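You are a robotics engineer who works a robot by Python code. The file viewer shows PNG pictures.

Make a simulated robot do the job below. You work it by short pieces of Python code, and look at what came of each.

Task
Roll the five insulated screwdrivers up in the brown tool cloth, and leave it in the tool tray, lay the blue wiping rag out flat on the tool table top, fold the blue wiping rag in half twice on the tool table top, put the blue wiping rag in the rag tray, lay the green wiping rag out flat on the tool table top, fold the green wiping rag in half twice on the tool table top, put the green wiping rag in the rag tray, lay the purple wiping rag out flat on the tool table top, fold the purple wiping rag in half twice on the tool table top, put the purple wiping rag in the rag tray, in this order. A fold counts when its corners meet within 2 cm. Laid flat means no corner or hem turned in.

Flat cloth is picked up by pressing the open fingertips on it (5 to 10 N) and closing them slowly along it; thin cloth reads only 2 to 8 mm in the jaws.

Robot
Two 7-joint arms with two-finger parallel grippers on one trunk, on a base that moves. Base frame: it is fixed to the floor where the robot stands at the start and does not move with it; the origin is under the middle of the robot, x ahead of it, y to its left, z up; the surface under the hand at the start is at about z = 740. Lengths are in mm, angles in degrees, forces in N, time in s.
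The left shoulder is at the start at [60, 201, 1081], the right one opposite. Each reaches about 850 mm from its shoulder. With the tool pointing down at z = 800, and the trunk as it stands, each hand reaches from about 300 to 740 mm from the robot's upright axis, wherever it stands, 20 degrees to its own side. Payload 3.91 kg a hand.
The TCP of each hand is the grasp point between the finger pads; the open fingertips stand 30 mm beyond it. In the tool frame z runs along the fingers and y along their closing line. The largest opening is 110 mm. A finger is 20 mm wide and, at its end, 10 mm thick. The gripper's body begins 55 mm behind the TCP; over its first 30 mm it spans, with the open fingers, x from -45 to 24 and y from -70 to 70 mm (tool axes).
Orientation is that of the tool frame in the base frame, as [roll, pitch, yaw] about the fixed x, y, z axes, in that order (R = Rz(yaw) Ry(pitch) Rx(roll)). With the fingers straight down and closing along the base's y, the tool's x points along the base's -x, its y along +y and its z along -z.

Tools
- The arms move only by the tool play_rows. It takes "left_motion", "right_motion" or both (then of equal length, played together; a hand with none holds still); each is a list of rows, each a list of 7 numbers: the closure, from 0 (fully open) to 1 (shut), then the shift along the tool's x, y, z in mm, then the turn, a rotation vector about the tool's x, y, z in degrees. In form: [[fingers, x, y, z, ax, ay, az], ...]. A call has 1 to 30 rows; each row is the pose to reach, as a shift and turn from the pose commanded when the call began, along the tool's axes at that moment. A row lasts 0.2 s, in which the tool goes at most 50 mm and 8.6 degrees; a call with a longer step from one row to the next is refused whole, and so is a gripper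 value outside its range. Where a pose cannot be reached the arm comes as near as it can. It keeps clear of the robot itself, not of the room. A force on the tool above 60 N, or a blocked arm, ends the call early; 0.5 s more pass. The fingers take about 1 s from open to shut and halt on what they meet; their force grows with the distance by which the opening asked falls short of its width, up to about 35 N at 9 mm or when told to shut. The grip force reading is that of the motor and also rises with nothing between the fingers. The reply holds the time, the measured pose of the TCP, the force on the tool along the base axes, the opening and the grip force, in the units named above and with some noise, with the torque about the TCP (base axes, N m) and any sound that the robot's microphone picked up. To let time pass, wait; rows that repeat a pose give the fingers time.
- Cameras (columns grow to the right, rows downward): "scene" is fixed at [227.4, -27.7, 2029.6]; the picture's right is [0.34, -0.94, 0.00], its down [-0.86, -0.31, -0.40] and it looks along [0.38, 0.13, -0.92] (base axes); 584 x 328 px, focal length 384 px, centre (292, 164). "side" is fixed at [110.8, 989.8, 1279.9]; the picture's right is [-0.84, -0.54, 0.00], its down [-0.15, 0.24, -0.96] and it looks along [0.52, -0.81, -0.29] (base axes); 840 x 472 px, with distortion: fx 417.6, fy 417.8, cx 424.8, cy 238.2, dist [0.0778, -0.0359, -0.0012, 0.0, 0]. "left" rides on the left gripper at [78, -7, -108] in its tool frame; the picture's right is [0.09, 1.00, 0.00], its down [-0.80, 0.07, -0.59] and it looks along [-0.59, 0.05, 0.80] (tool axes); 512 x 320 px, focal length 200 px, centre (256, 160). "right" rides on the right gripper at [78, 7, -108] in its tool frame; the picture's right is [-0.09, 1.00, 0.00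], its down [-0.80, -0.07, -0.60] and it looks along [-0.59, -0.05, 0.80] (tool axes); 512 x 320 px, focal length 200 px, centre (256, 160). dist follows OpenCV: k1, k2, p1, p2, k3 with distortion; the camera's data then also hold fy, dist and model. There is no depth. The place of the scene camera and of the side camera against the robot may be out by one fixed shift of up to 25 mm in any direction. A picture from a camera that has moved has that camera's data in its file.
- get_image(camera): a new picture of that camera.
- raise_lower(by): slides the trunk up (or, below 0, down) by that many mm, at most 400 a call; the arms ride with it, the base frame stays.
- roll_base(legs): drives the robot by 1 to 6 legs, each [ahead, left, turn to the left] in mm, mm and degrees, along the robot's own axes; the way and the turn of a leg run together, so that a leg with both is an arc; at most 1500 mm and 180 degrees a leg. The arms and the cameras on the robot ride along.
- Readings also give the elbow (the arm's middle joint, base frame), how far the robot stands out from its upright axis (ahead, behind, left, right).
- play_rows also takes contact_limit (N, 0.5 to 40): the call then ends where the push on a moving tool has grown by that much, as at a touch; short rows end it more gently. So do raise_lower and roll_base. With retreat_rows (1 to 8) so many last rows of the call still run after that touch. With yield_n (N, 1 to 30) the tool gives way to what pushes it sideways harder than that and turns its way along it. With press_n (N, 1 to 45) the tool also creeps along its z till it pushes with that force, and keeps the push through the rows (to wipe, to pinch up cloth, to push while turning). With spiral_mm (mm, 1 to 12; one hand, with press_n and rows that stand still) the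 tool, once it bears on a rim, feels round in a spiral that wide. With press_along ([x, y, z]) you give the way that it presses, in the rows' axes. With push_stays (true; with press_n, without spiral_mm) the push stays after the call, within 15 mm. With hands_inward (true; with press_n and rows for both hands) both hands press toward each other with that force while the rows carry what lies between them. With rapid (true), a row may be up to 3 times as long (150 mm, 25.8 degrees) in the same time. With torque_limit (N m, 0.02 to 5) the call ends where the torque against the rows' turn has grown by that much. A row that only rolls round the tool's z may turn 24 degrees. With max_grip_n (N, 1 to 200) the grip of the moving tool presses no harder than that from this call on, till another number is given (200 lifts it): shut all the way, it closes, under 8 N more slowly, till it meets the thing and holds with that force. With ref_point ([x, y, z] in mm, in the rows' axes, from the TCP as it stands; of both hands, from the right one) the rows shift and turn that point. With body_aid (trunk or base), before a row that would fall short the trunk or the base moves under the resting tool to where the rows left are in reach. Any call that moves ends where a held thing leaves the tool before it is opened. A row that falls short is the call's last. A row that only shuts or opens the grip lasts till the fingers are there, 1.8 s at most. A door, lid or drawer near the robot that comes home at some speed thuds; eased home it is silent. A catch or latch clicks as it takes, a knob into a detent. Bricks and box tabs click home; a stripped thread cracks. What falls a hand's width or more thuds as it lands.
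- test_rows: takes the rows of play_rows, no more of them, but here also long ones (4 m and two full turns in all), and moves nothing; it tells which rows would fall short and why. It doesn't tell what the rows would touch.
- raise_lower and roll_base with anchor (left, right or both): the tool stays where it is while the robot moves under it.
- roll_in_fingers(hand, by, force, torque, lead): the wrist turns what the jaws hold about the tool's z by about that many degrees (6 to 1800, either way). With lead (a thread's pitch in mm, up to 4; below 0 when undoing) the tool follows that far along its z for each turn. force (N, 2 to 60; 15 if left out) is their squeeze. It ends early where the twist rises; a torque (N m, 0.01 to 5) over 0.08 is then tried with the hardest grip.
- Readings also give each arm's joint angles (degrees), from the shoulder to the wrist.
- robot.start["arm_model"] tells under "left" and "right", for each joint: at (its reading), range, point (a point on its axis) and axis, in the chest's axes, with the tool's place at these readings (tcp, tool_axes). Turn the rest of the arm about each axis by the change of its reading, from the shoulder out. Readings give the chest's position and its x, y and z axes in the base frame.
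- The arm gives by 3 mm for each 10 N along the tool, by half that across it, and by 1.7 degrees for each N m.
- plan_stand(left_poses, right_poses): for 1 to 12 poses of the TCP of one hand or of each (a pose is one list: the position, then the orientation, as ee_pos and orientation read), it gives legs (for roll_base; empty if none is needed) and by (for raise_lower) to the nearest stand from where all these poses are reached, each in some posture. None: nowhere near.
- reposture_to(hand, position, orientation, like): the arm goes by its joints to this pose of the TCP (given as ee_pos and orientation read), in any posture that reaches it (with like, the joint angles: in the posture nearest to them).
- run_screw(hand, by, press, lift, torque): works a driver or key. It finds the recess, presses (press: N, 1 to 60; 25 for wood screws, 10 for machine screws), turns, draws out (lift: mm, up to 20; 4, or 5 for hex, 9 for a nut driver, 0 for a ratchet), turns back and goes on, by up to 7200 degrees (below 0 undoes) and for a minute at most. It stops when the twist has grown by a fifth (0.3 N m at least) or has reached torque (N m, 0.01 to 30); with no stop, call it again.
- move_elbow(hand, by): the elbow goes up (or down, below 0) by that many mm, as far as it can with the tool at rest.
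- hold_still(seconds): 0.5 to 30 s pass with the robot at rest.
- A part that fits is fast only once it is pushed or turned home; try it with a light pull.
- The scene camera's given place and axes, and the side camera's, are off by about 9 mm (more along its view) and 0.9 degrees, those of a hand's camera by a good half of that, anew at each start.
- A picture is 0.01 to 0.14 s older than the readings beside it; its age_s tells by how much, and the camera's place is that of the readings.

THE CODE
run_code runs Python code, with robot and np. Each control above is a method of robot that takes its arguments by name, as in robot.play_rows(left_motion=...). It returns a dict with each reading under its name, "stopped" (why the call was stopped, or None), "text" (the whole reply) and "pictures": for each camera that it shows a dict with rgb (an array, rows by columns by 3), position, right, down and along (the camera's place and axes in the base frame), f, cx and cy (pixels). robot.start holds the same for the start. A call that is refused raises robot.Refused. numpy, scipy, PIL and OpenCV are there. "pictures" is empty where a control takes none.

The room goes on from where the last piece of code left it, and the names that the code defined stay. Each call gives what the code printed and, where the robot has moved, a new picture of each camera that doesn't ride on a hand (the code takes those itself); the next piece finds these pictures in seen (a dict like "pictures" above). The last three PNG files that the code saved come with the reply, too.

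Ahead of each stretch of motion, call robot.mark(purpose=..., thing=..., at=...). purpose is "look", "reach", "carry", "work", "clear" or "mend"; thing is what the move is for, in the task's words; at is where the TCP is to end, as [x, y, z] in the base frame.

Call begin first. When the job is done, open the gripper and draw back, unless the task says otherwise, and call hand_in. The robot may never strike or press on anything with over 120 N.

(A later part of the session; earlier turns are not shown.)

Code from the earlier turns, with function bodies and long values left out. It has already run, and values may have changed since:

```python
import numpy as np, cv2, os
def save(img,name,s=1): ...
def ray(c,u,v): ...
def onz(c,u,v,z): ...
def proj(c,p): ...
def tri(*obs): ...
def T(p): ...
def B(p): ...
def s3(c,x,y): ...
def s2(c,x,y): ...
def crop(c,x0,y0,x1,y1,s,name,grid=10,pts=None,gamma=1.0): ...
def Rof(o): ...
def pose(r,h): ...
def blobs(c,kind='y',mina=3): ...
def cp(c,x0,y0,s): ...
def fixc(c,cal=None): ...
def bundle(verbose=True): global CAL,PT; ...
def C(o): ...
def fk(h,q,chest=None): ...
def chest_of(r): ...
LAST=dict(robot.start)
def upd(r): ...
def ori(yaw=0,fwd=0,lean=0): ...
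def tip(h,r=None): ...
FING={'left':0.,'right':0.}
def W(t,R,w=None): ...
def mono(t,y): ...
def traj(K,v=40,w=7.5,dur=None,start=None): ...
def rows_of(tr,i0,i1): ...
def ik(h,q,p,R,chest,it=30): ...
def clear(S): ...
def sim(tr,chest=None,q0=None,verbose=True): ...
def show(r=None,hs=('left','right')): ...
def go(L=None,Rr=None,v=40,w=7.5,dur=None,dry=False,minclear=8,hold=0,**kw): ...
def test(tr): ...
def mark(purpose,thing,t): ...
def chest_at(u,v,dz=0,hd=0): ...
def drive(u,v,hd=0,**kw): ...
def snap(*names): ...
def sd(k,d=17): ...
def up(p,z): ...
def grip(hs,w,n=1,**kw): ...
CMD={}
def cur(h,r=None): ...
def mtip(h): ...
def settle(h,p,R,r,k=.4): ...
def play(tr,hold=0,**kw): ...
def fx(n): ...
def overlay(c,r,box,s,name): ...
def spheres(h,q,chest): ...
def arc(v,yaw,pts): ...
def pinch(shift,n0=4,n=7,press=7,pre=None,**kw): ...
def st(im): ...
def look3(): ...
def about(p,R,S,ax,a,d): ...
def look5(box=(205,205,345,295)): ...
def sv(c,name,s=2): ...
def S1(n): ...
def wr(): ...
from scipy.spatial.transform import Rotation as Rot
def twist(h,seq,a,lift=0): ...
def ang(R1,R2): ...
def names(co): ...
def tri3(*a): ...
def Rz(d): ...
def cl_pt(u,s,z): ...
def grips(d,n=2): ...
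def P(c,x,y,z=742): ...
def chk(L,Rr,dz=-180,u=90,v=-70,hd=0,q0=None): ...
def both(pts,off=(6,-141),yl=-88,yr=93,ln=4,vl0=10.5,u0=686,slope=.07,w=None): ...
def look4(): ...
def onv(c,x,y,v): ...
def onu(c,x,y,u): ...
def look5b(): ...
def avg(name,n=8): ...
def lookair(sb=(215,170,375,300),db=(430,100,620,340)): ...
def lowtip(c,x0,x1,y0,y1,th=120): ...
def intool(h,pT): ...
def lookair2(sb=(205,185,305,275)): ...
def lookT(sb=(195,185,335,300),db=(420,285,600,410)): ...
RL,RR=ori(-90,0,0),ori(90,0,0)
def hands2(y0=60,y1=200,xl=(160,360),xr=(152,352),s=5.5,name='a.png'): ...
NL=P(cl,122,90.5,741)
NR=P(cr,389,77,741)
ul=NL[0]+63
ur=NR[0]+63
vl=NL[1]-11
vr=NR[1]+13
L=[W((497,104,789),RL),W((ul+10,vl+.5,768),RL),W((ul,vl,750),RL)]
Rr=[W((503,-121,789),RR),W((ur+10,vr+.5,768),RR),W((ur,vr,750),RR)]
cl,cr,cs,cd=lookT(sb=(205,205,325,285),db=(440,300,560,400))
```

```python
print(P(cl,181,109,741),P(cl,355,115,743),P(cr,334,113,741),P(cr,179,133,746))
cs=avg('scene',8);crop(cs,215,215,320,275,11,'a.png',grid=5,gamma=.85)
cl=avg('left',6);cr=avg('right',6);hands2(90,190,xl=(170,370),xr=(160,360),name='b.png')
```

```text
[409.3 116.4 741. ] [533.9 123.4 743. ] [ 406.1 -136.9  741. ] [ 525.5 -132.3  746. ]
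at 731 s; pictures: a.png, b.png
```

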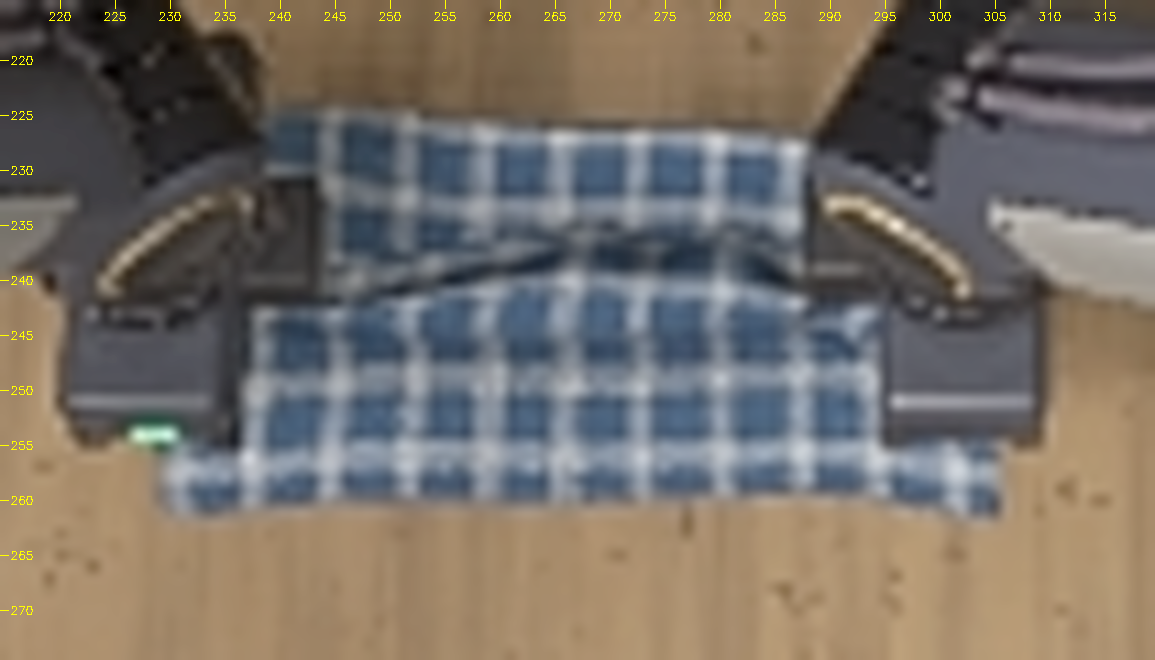

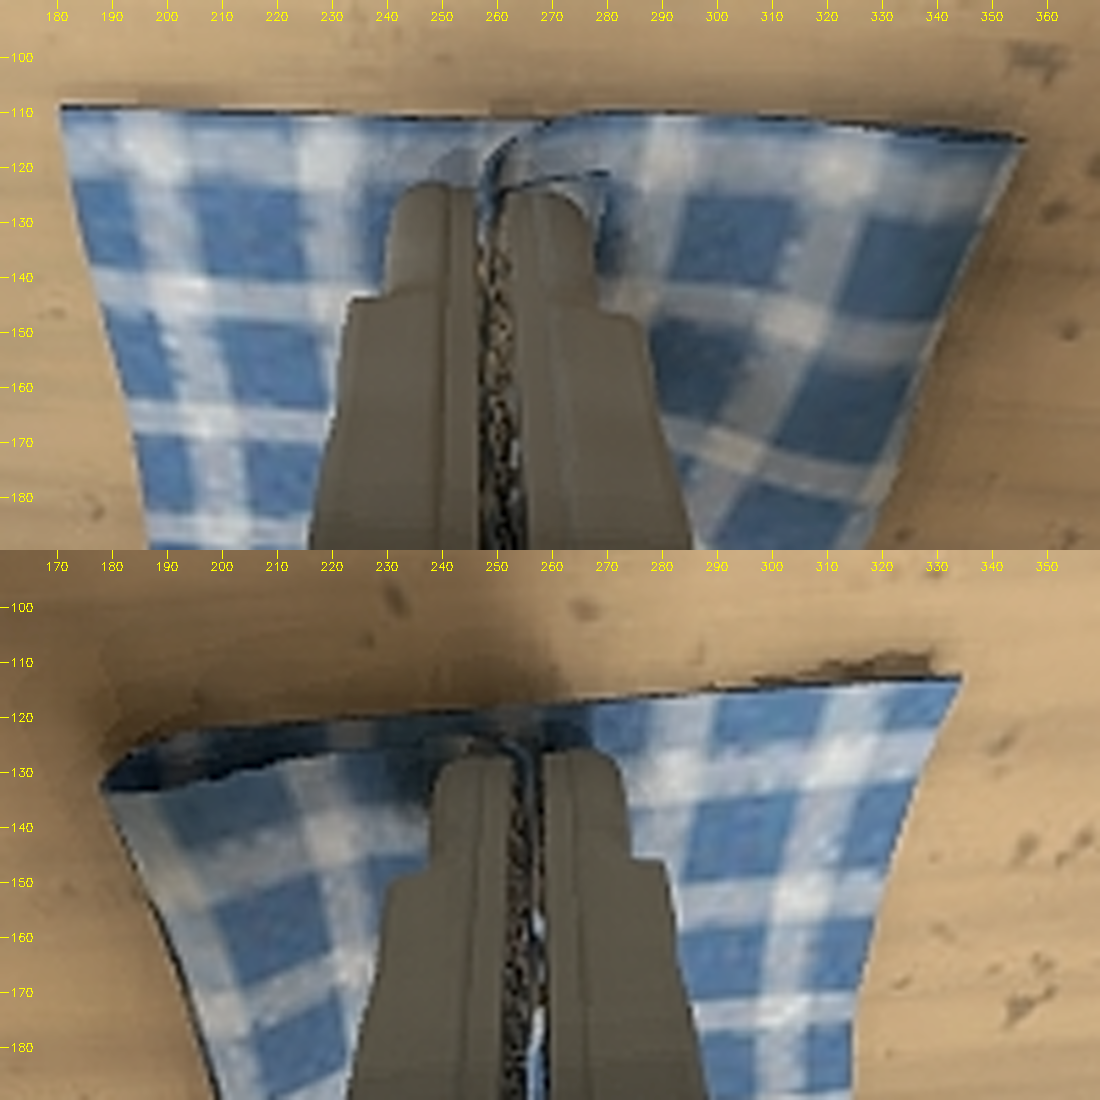

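```python
mark('work','blue wiping rag',(400,105,778))
pl,pr=tip('left'),tip('right')
L=[W((pl[0]+1,104,749),RL,26)];Rr=[W((pr[0]+1,-124,749),RR,26)]
go(L,Rr,v=15,dur=[3],hold=1);show()
cl,cr,cs,cd=snap('left','right','scene','side');hands2(90,190,xl=(170,370),xr=(160,360),name='a.png');crop(cs,215,215,320,275,11,'b.png',grid=5,gamma=.85);crop(cd,440,320,560,400,9,'c.png');
```

```text
left tip [464.91 104.61 746.6 ] w 26.4 g 0.0 F [-0.4  -0.81  0.2 ] q [-19.  46.  -3. 118. -40.  28. -36.] elb [ 380.  222. 1255.]
right tip [ 468.18 -126.04  748.9 ] w 25.9 g 0.0 F [-0.23 -0.66  0.6 ] q [ -2.  43.   9. 120. -54.  32. -31.] elb [ 385. -270. 1245.]
t 731.4 stopped None chest [  91.73    9.62 1012.6 ]
at 731 s; pictures: scene, side, a.png, b.png, c.png
```

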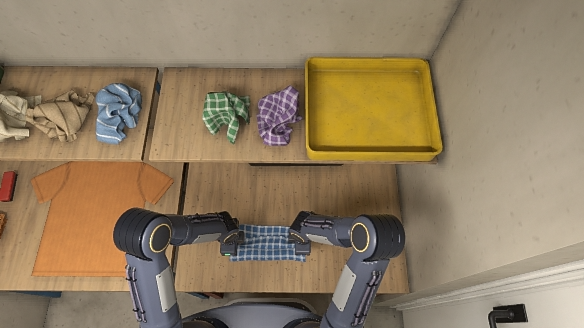

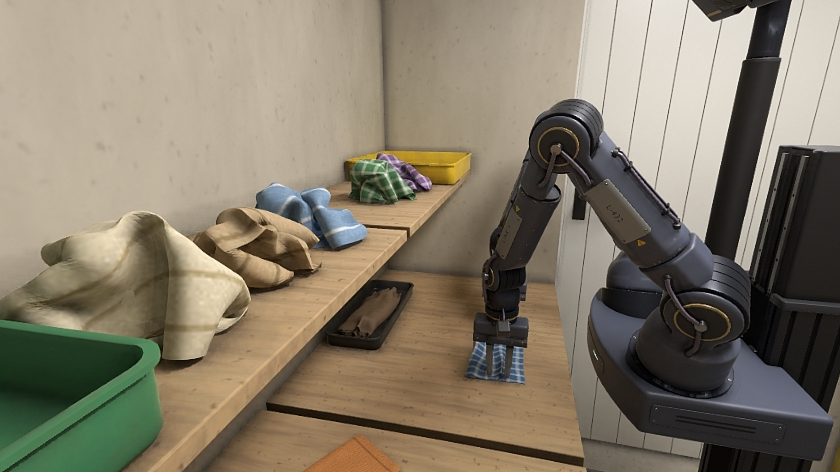

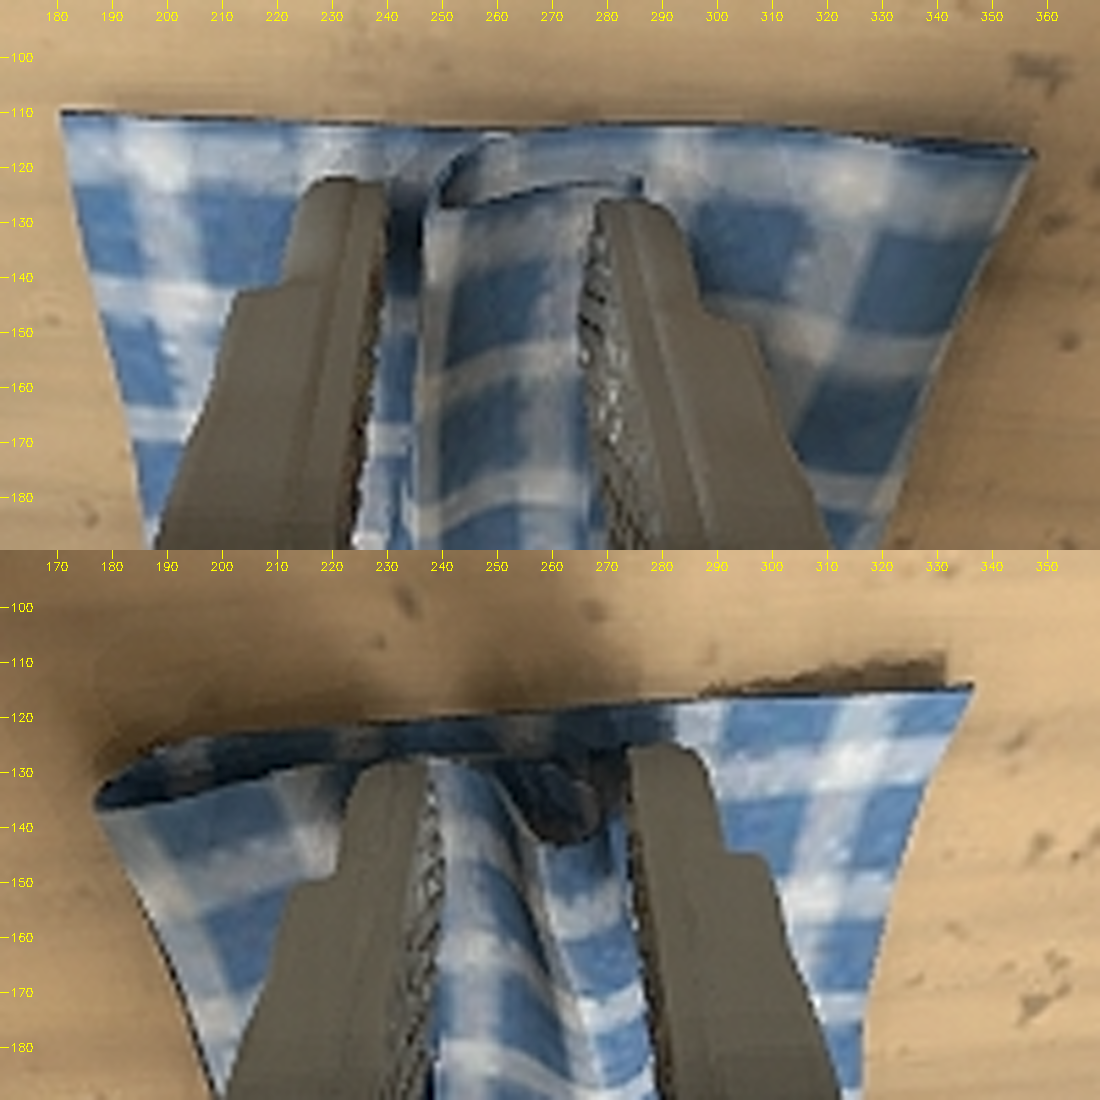

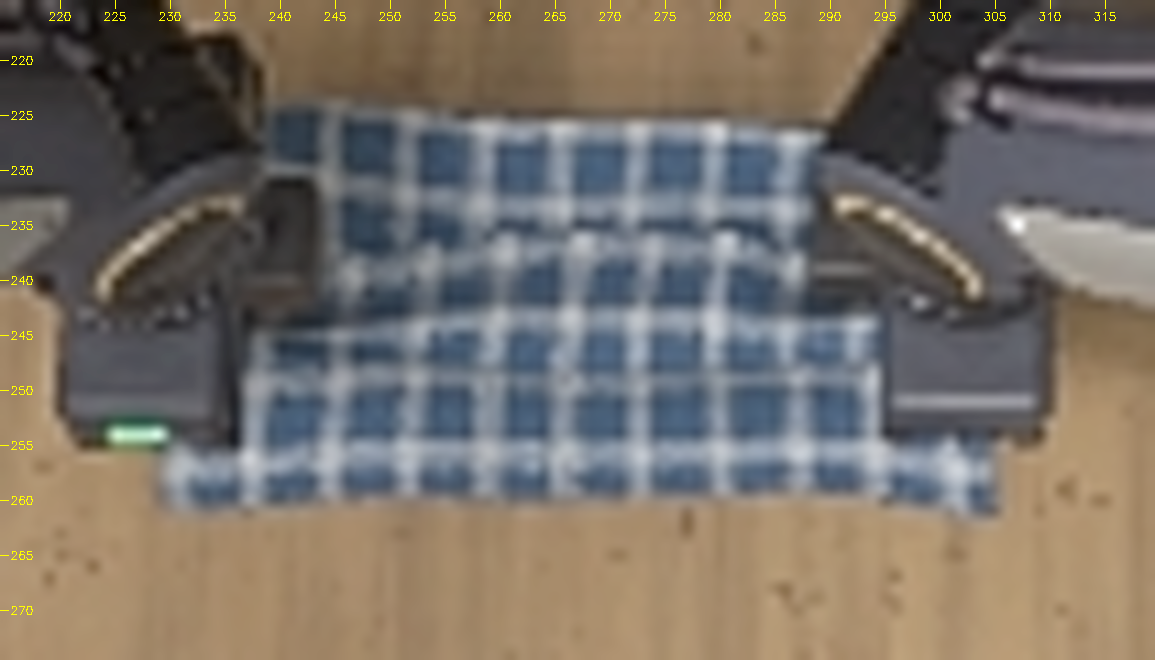

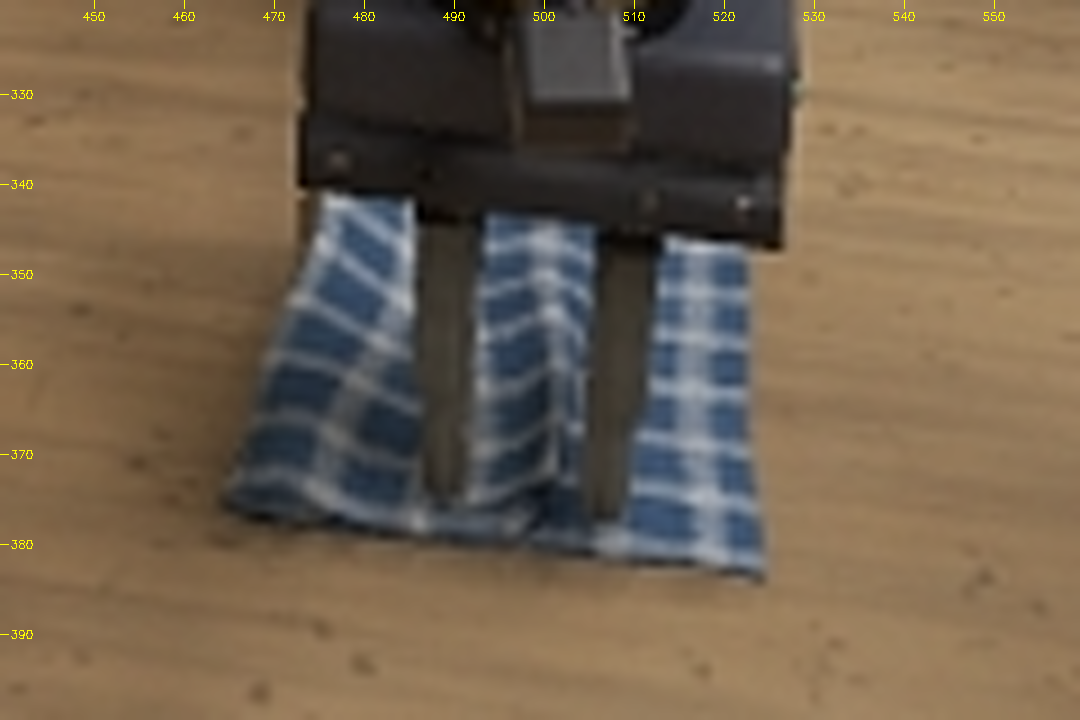

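```python
L=[W((435,105,749),RL,26)];Rr=[W((437,-125.5,748),RR,26)]
go(L,Rr,v=11);show()
cl,cr,cs,cd=snap('left','right','scene','side');hands2(90,190,xl=(190,390),xr=(130,330),name='a.png');crop(cs,215,215,320,275,11,'b.png',grid=5,gamma=.85);crop(cd,440,320,560,400,9,'c.png');
```

```text
left tip [434.71 103.25 747.7 ] w 26.4 g 0.0 F [ 0.2   0.57 -0.2 ] q [-23.  45.  -5. 124. -41.  24. -31.] elb [ 367.  208. 1269.]
right tip [ 434.43 -126.66  747.7 ] w 25.9 g 0.1 F [ 0.83  0.55 -0.5 ] q [ -5.  41.   6. 127. -58.  28. -24.] elb [ 374. -258. 1259.]
t 732.6 stopped None chest [  91.54    9.68 1012.6 ]
at 733 s; pictures: scene, side, a.png, b.png, c.png
```

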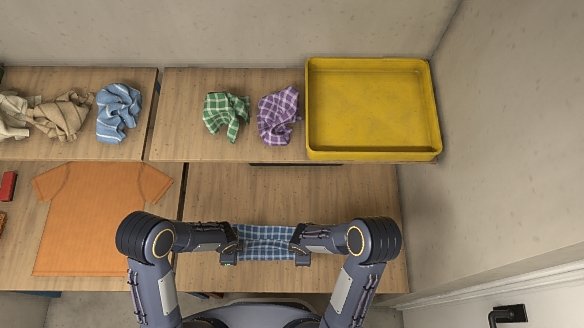

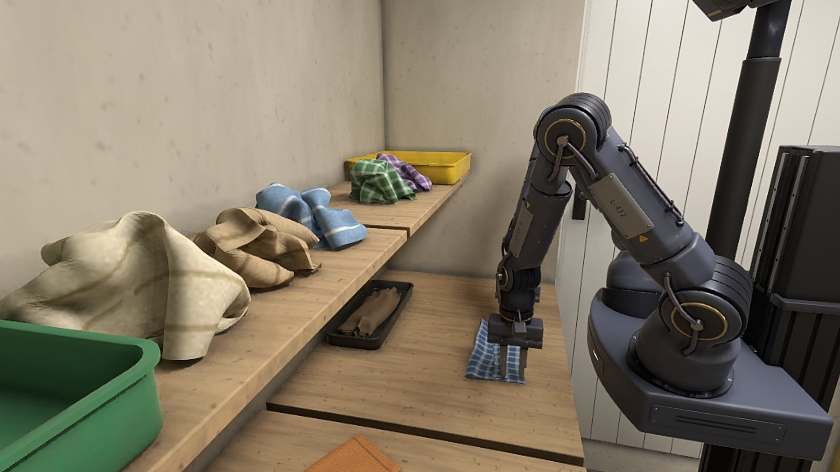

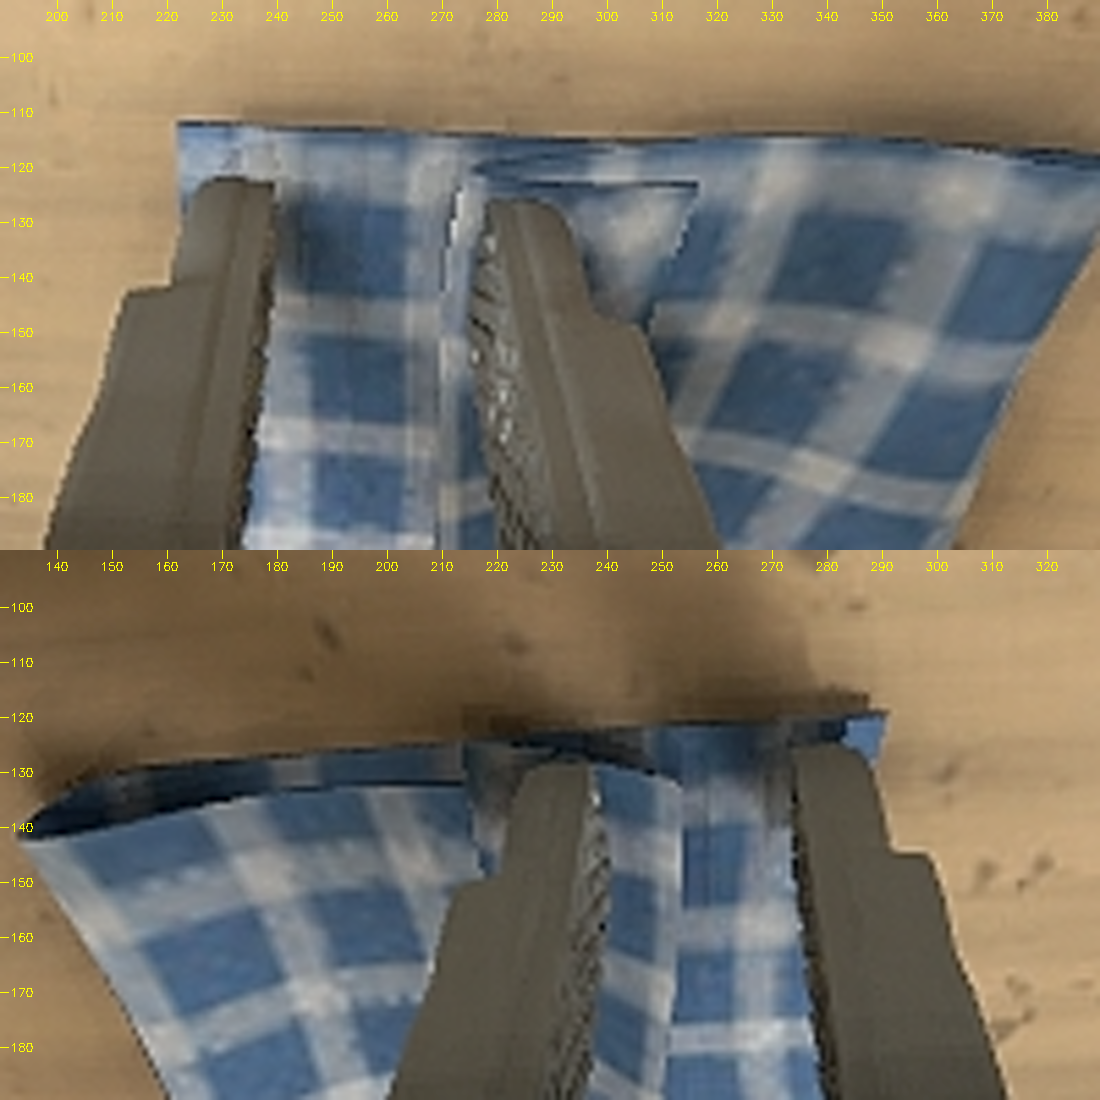

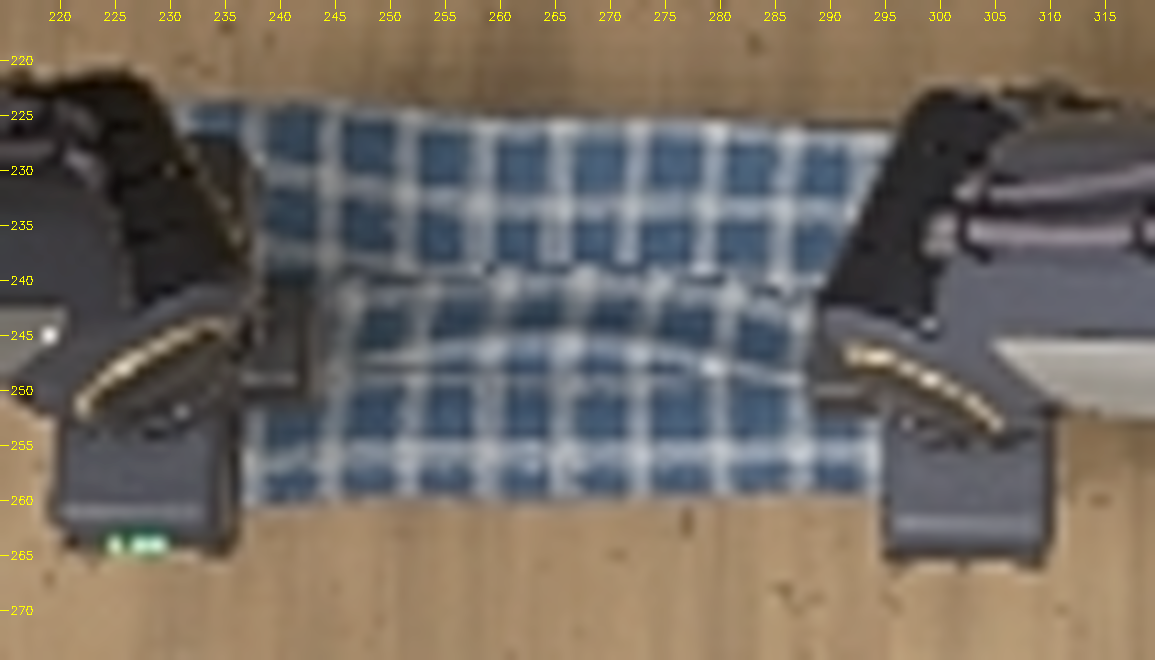

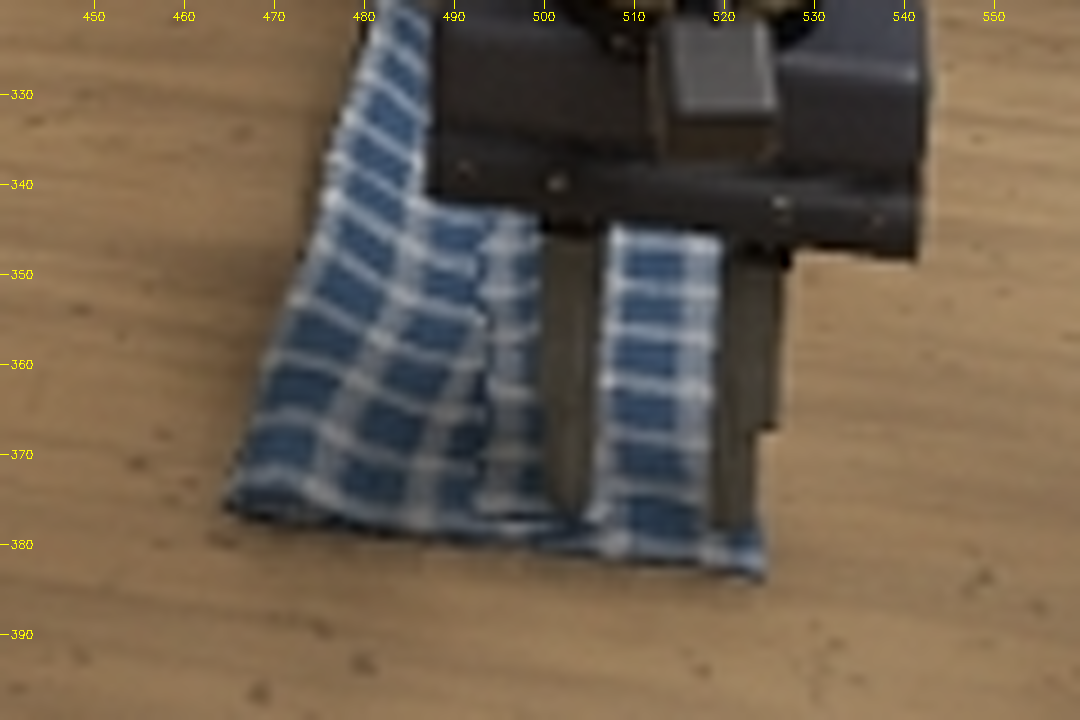

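```python
mark('mend','blue wiping rag',(495,100,795))
L=[W((437,104,766),RL,26),W((468,102,776),RL,14),W((497,100,766),RL,3)]
Rr=[W((437,-126,766),RR,26),W((466,-123,776),RR,14),W((493,-120,766),RR,3)]
go(L,Rr,v=24,hold=1);show()
cl,cr=avg('left',5),avg('right',5);cs,cd=avg('scene',5),avg('side',5);hands2(90,200,xl=(130,330),xr=(180,380),name='a.png');crop(cs,215,215,320,275,11,'b.png',grid=5,gamma=.85);crop(cd,440,310,560,400,9,'c.png');
```

```text
left tip [494.57  99.37 766.5 ] w 3.1 g 0.1 F [-0.42 -0.59  0.  ] q [-16.  45.   1. 112. -37.  34. -41.] elb [ 380.  232. 1259.]
right tip [ 493.21 -121.42  764.5 ] w 2.1 g 0.1 F [-0.69  0.14 -0.1 ] q [ -1.  42.  11. 115. -50.  37. -36.] elb [ 379. -274. 1246.]
t 734.8 stopped None chest [  91.69    9.52 1012.6 ]
at 735 s; pictures: scene, side, a.png, b.png, c.png
```

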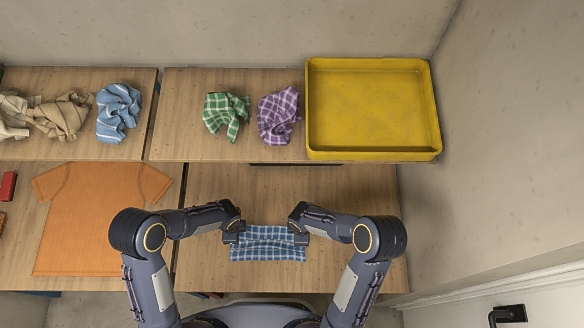

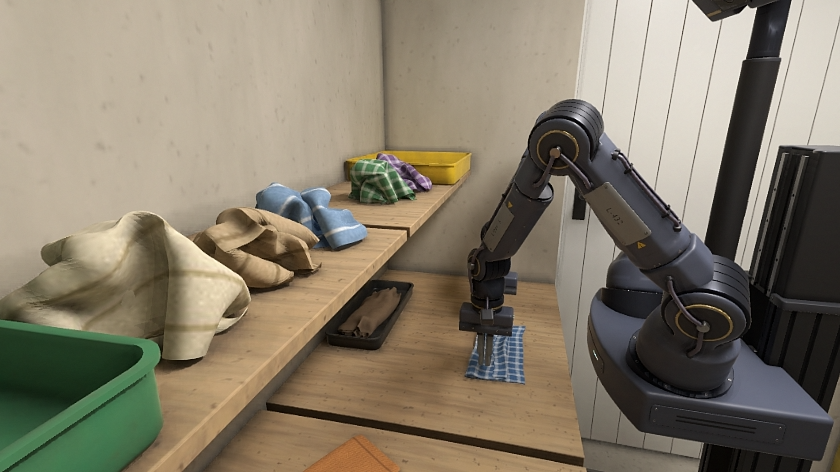

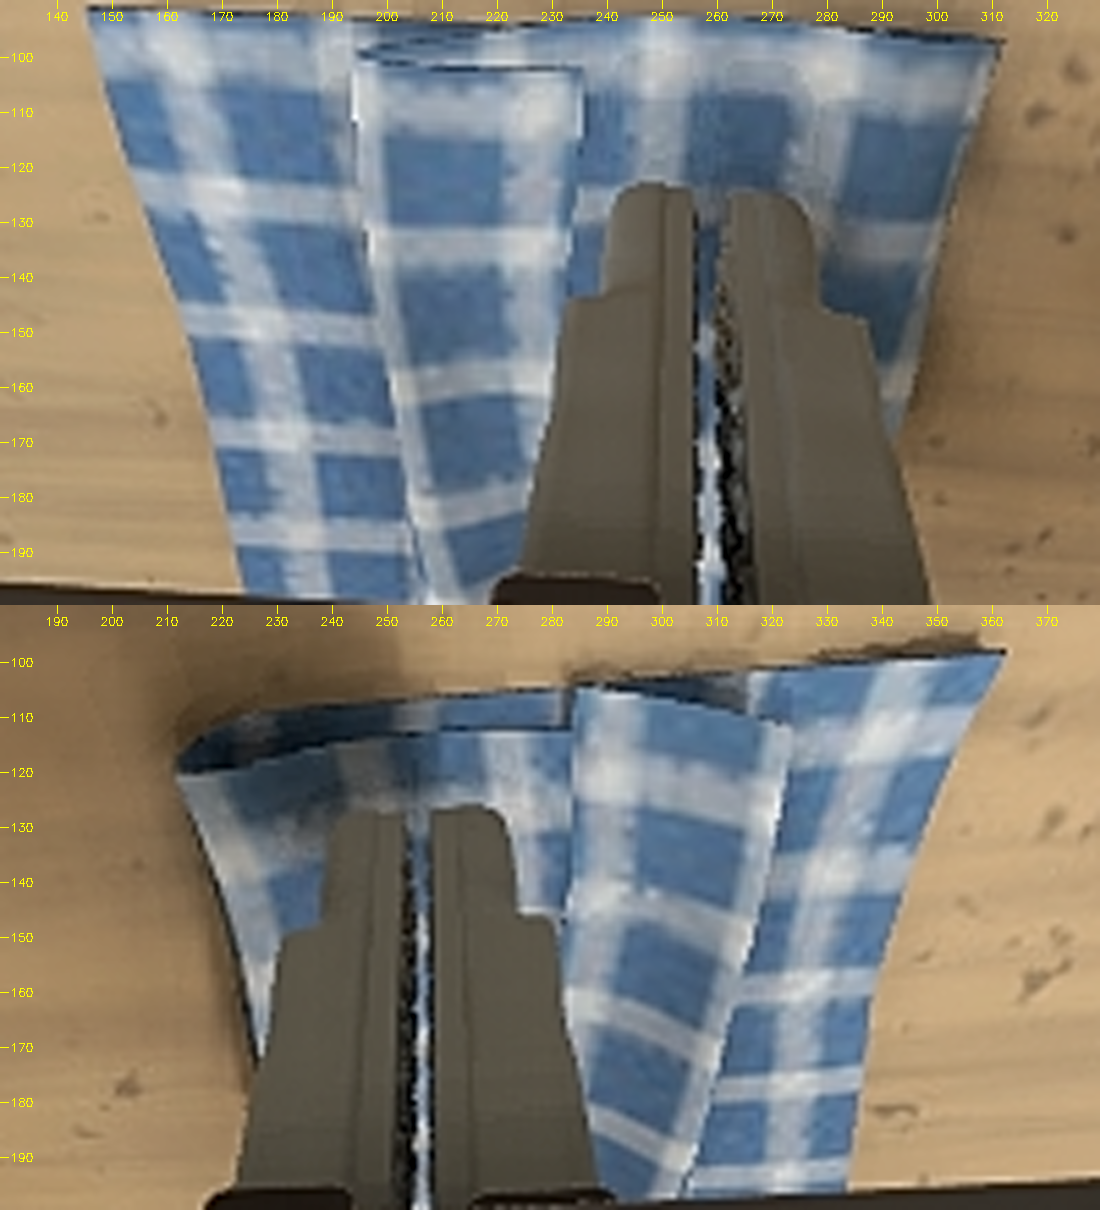

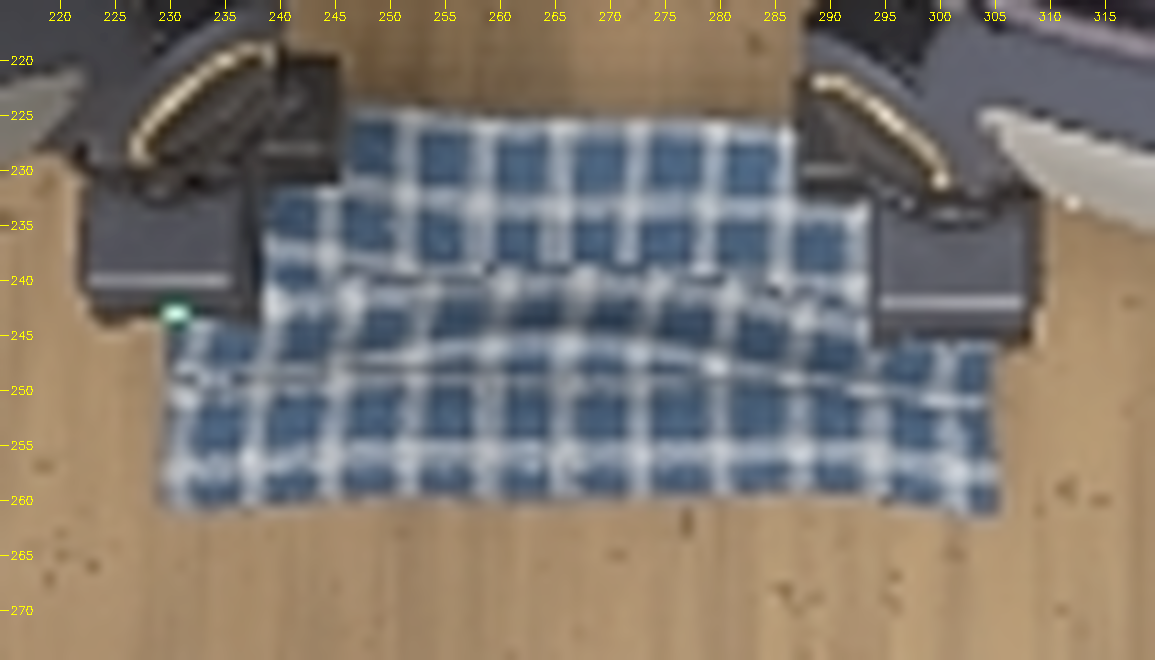

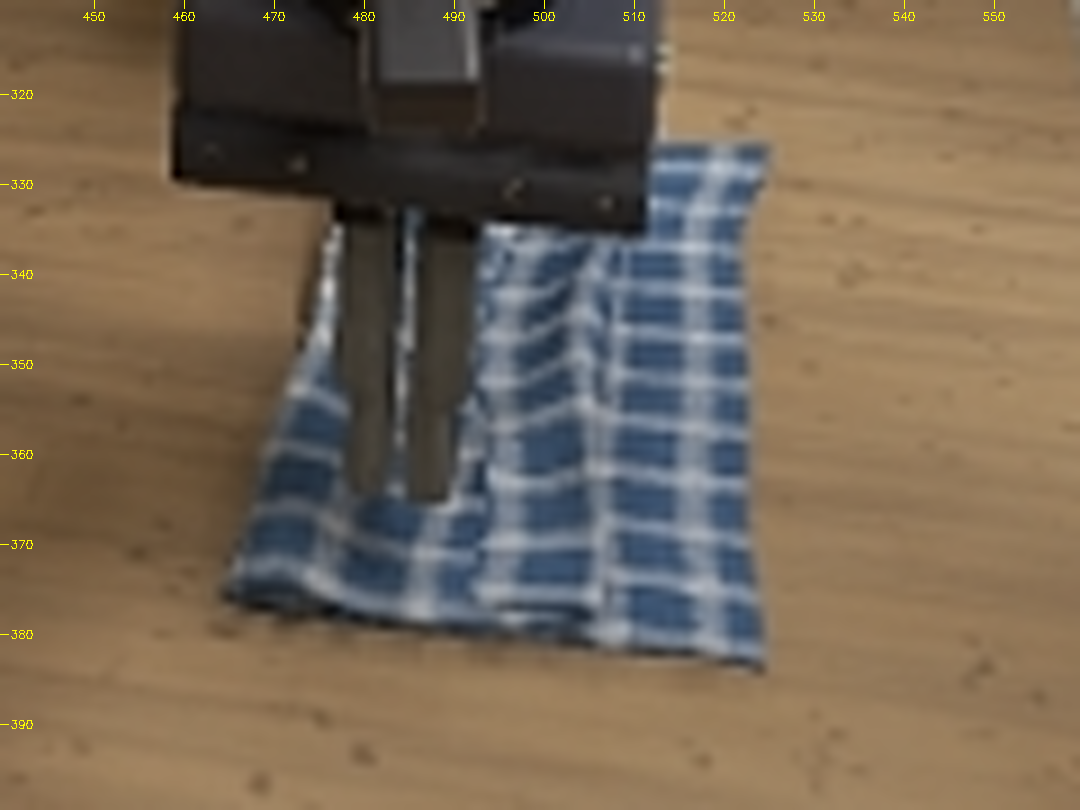

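```python
for x,y in[(236,103),(234,125),(232,145),(230,165),(195,100),(198,150),(205,195)]: print('l',x,y,P(cl,x,y,745))
for x,y in[(284,105),(283,130),(282,150),(323,112),(315,150),(305,195)]: print('r',x,y,P(cr,x,y,745))
for x,y in[(240,239.5),(245,239.3),(255,239),(267,238.7),(280,239.3),(288,241),(293,242)]: print('s',x,y,P(cs,x,y,745))
def spread(d,w,n0=3,n=8,press=3,keep=None,pre=None,hold=1):
    """press and open the jaws to w; d: hand-> unit dir (table) of the moving finger; the other finger stays"""
    a={}
    for h,s in d.items():
        p,R=cur(h);f0=FING[h];f1=1-w/110;dd=R.T@(np.array(s,float)*(f0-f1)*110/2);d0=R.T@np.array((pre or {}).get(h,[0,0,0]),float)
        rows=[[f0,*[float(x) for x in d0],0,0,0]]*n0+[[float(f0+(f1-f0)*k/n),*[float(x) for x in d0+dd*k/n],0,0,0] for k in range(1,n+1)]
        a[h+'_motion']=rows+[rows[-1]]*hold
    r=upd(robot.play_rows(press_n=press,**a))
    for h in d: FING[h]=1-w/110;CMD[h]=cur(h,r)
    extra=[l for l in r['text'].split('\n') if not any(l.startswith(s) for s in('left_','right_','time','trunk','robot x','stands','chest','left joints','right joints'))]
    if extra: print(extra)
    return r
L=[W((497,80,762),RL,3),W((497,70,747),RL,3)];Rr=[W((492,-100,762),RR,3),W((490,-90,747),RR,3)]
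go(L,Rr,dry=True);
```

```text
l 236 103 [478.3 113.6 745. ]
l 234 125 [477.1  94.9 745. ]
l 232 145 [475.8  75.5 745. ]
l 230 165 [474.2  53.1 745. ]
l 195 100 [447.1 113.2 745. ]
l 198 150 [445.6  67.6 745. ]
l 205 195 [448.1  10.5 745. ]
r 284 105 [ 468.5 -139.5  745. ]
r 283 130 [ 469.5 -117.3  745. ]
r 282 150 [470.5 -96.7 745. ]
r 323 112 [ 437.1 -130.8  745. ]
r 315 150 [440.3 -94.1 745. ]
r 305 195 [446.  -35.2 745. ]
s 240 239.5 [478.1  84.5 745. ]
s 245 239.3 [479.   67.6 745. ]
s 255 239 [480.3  33.7 745. ]
s 267 238.7 [481.8  -6.9 745. ]
s 280 239.3 [480.2 -51.  745. ]
s 288 241 [474.7 -78.2 745. ]
s 293 242 [471.5 -95.2 745. ]
 sim left rows 3 clear (87, 'body-table', 3) ikerr 0.3 q [-20.  50.   0. 110. -37.  33. -37.] elbow [ 395.  204. 1244.]
 sim right rows 3 clear (87, 'body-table', 3) ikerr 0.3 q [ -6.  47.  10. 114. -51.  36. -30.] elbow [ 399. -247. 1236.]
 arms (64, 'wrist/wrist', 3)
at 735 s; pictures: none, as the robot has not moved
```

```python
mark('mend','blue wiping rag',(455,70,773))
L=[W((494,79,761),RL,3),W((493.5,70,747),RL,3)];Rr=[W((489,-99,761),RR,3),W((487.5,-90,747),RR,3)]
go(L,Rr,v=20);show()
r=spread({'left':[-1,0,0],'right':[-1,0,0]},48,n0=3,n=6,press=3);show()
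def look3(xl=(130,330),xr=(180,380),y0=70,y1=200,sb=(215,215,320,275),db=(440,310,560,400),n=3,s=5):
    global cl,cr,cs,cd
    cl,cr,cs,cd=[avg(k,n) for k in('left','right','scene','side')]
    hands2(y0,y1,xl=xl,xr=xr,s=s,name='a.png');crop(cs,*sb,1150/(sb[2]-sb[0]),'b.png',grid=5,gamma=.85);crop(cd,*db,1080/(db[2]-db[0]),'c.png')
look3(xl=(160,360),xr=(150,350))
```

```text
left tip [492.85  70.04 747.6 ] w 3.1 g 0.1 F [-0.32  0.01 -0.6 ] q [-20.  50.  -0. 110. -37.  32. -37.] elb [ 393.  205. 1248.]
right tip [487.09 -88.79 747.6 ] w 2.1 g 0.1 F [-0.32 -0.31 -0.3 ] q [ -6.  47.  10. 115. -52.  35. -30.] elb [ 398. -247. 1235.]
t 735.9 stopped None chest [  91.73    9.62 1012.6 ]
left tip [470.26  69.37 743.2 ] w 47.5 g 0.0 F [ 0.41 -0.04  1.9 ] q [-22.  50.  -2. 115. -38.  28. -33.] elb [ 387.  196. 1247.]
right tip [465.32 -89.82 742.2 ] w 48.0 g 0.0 F [ 0.72 -0.36  4.8 ] q [ -8.  46.   8. 119. -54.  31. -26.] elb [ 393. -239. 1242.]
t 738.3 stopped None chest [  91.6     9.56 1012.6 ]
at 738 s; pictures: scene, side, a.png, b.png, c.png
```

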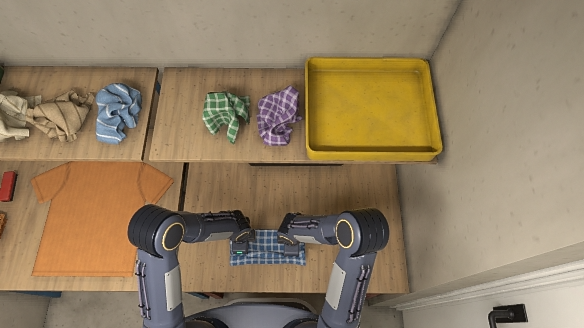

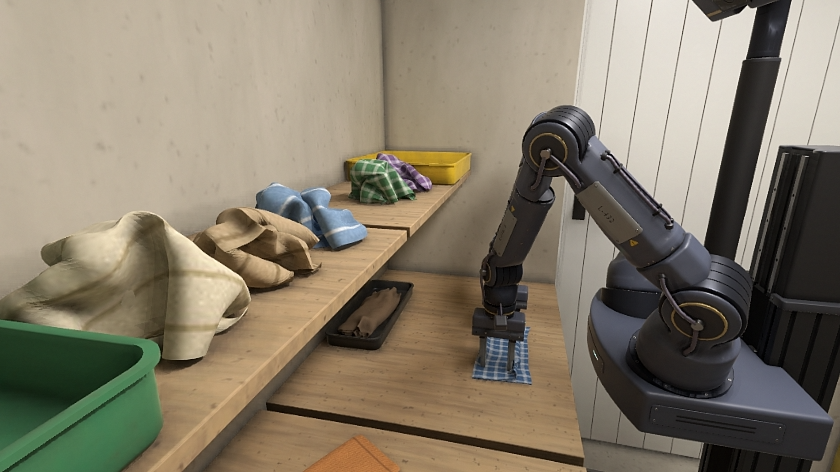

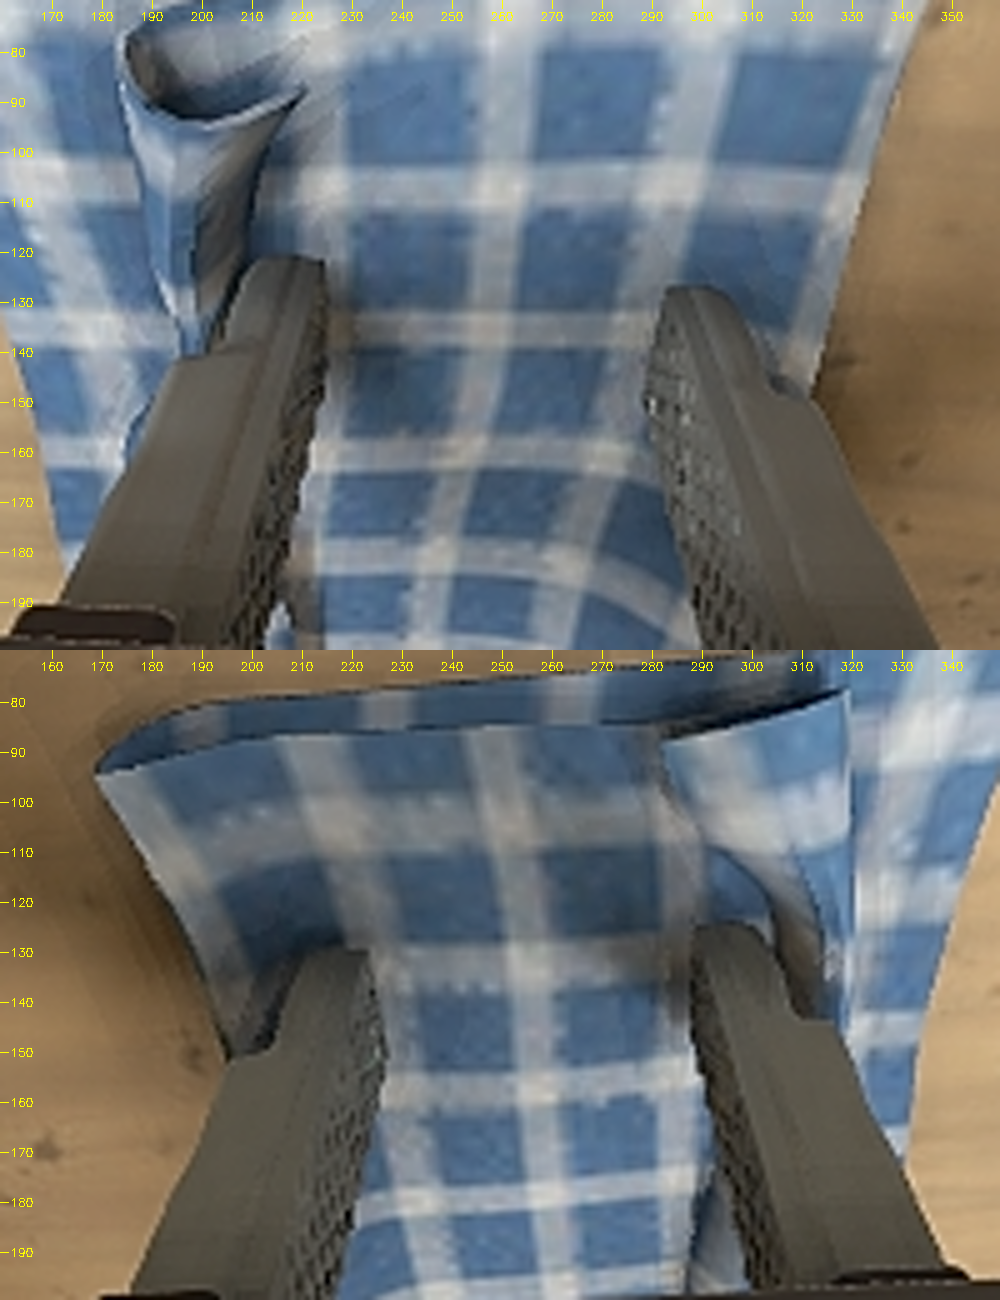

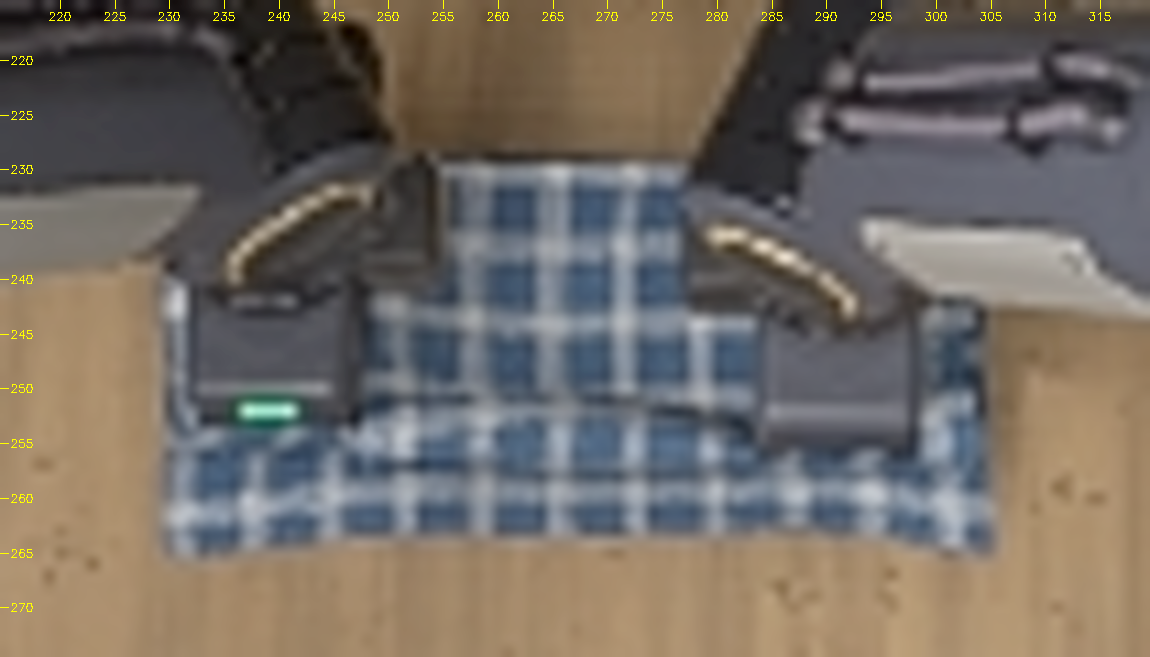

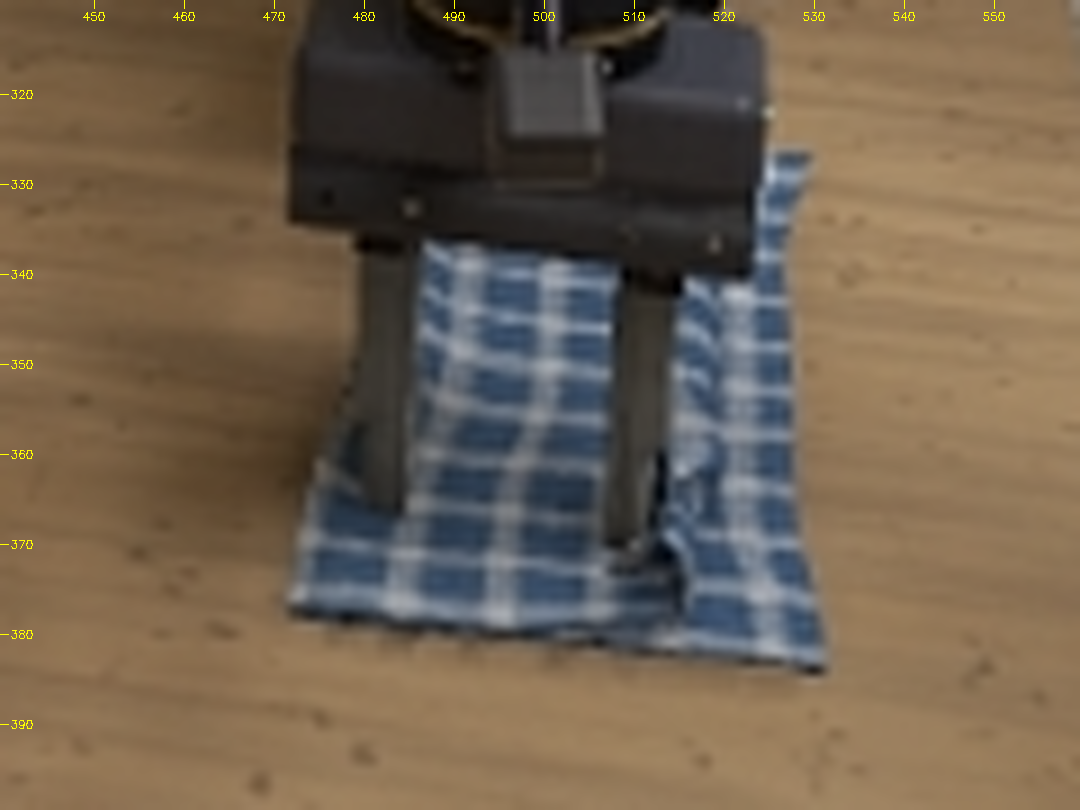

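```python
def spread(d,w,n0=3,n=8,press=3,pre=None,hold=1,tilt=0,frac=1.):
    """press and open the jaws to w; d: hand-> unit dir (table) of the moving finger; tilt (deg) lifts the moving finger"""
    a={}
    for h,s in d.items():
        s=np.array(s,float);p,R=cur(h);f0=FING[h];f1=1-w/110;dd=R.T@(s*(f0-f1)*110/2*frac);d0=R.T@np.array((pre or {}).get(h,[0,0,0]),float)
        rv=[float(x) for x in R.T@(np.cross(s,[0,0,1.])*tilt)]
        rows=[[f0,*[float(x) for x in d0],*rv]]*n0+[[float(f0+(f1-f0)*k/n),*[float(x) for x in d0+dd*k/n],*rv] for k in range(1,n+1)]
        a[h+'_motion']=rows+[rows[-1]]*hold
    r=upd(robot.play_rows(press_n=press,**a))
    for h in d: FING[h]=1-w/110;CMD[h]=cur(h,r)
    extra=[l for l in r['text'].split('\n') if not any(l.startswith(s) for s in('left_','right_','time','trunk','robot x','stands','chest','left joints','right joints'))]
    if extra: print(extra)
    return r
# check tilt sign: rotation about s x z moves a point at +s upward
s=np.array([-1.,0,0]);print(Rot.from_rotvec(np.cross(s,[0,0,1.])*np.radians(5)).apply(s))
print([np.round(cur(h,LAST)[1][:,1],3) for h in('left','right')])
r=spread({'left':[-1,0,0],'right':[-1,0,0]},96,n0=2,n=6,press=4,tilt=.9);show()
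look3(xl=(120,360),xr=(150,390),y0=50,y1=190,s=4.6)
```

```text
[-1.    0.    0.09]
[array([1., 0., 0.]), array([-1., -0., -0.])]
left tip [446.53  69.15 742.3 ] w 96.2 g 0.0 F [1.02 0.17 5.9 ] q [-24.  49.  -3. 119. -39.  26. -30.] elb [ 380.  190. 1256.]
right tip [440.93 -89.44 741.7 ] w 95.5 g 0.1 F [-1.22  0.75  3.6 ] q [-10.  45.   6. 123. -55.  29. -22.] elb [ 389. -232. 1248.]
t 740.9 stopped None chest [  91.41    9.62 1012.7 ]
at 741 s; pictures: scene, side, a.png, b.png, c.png
```

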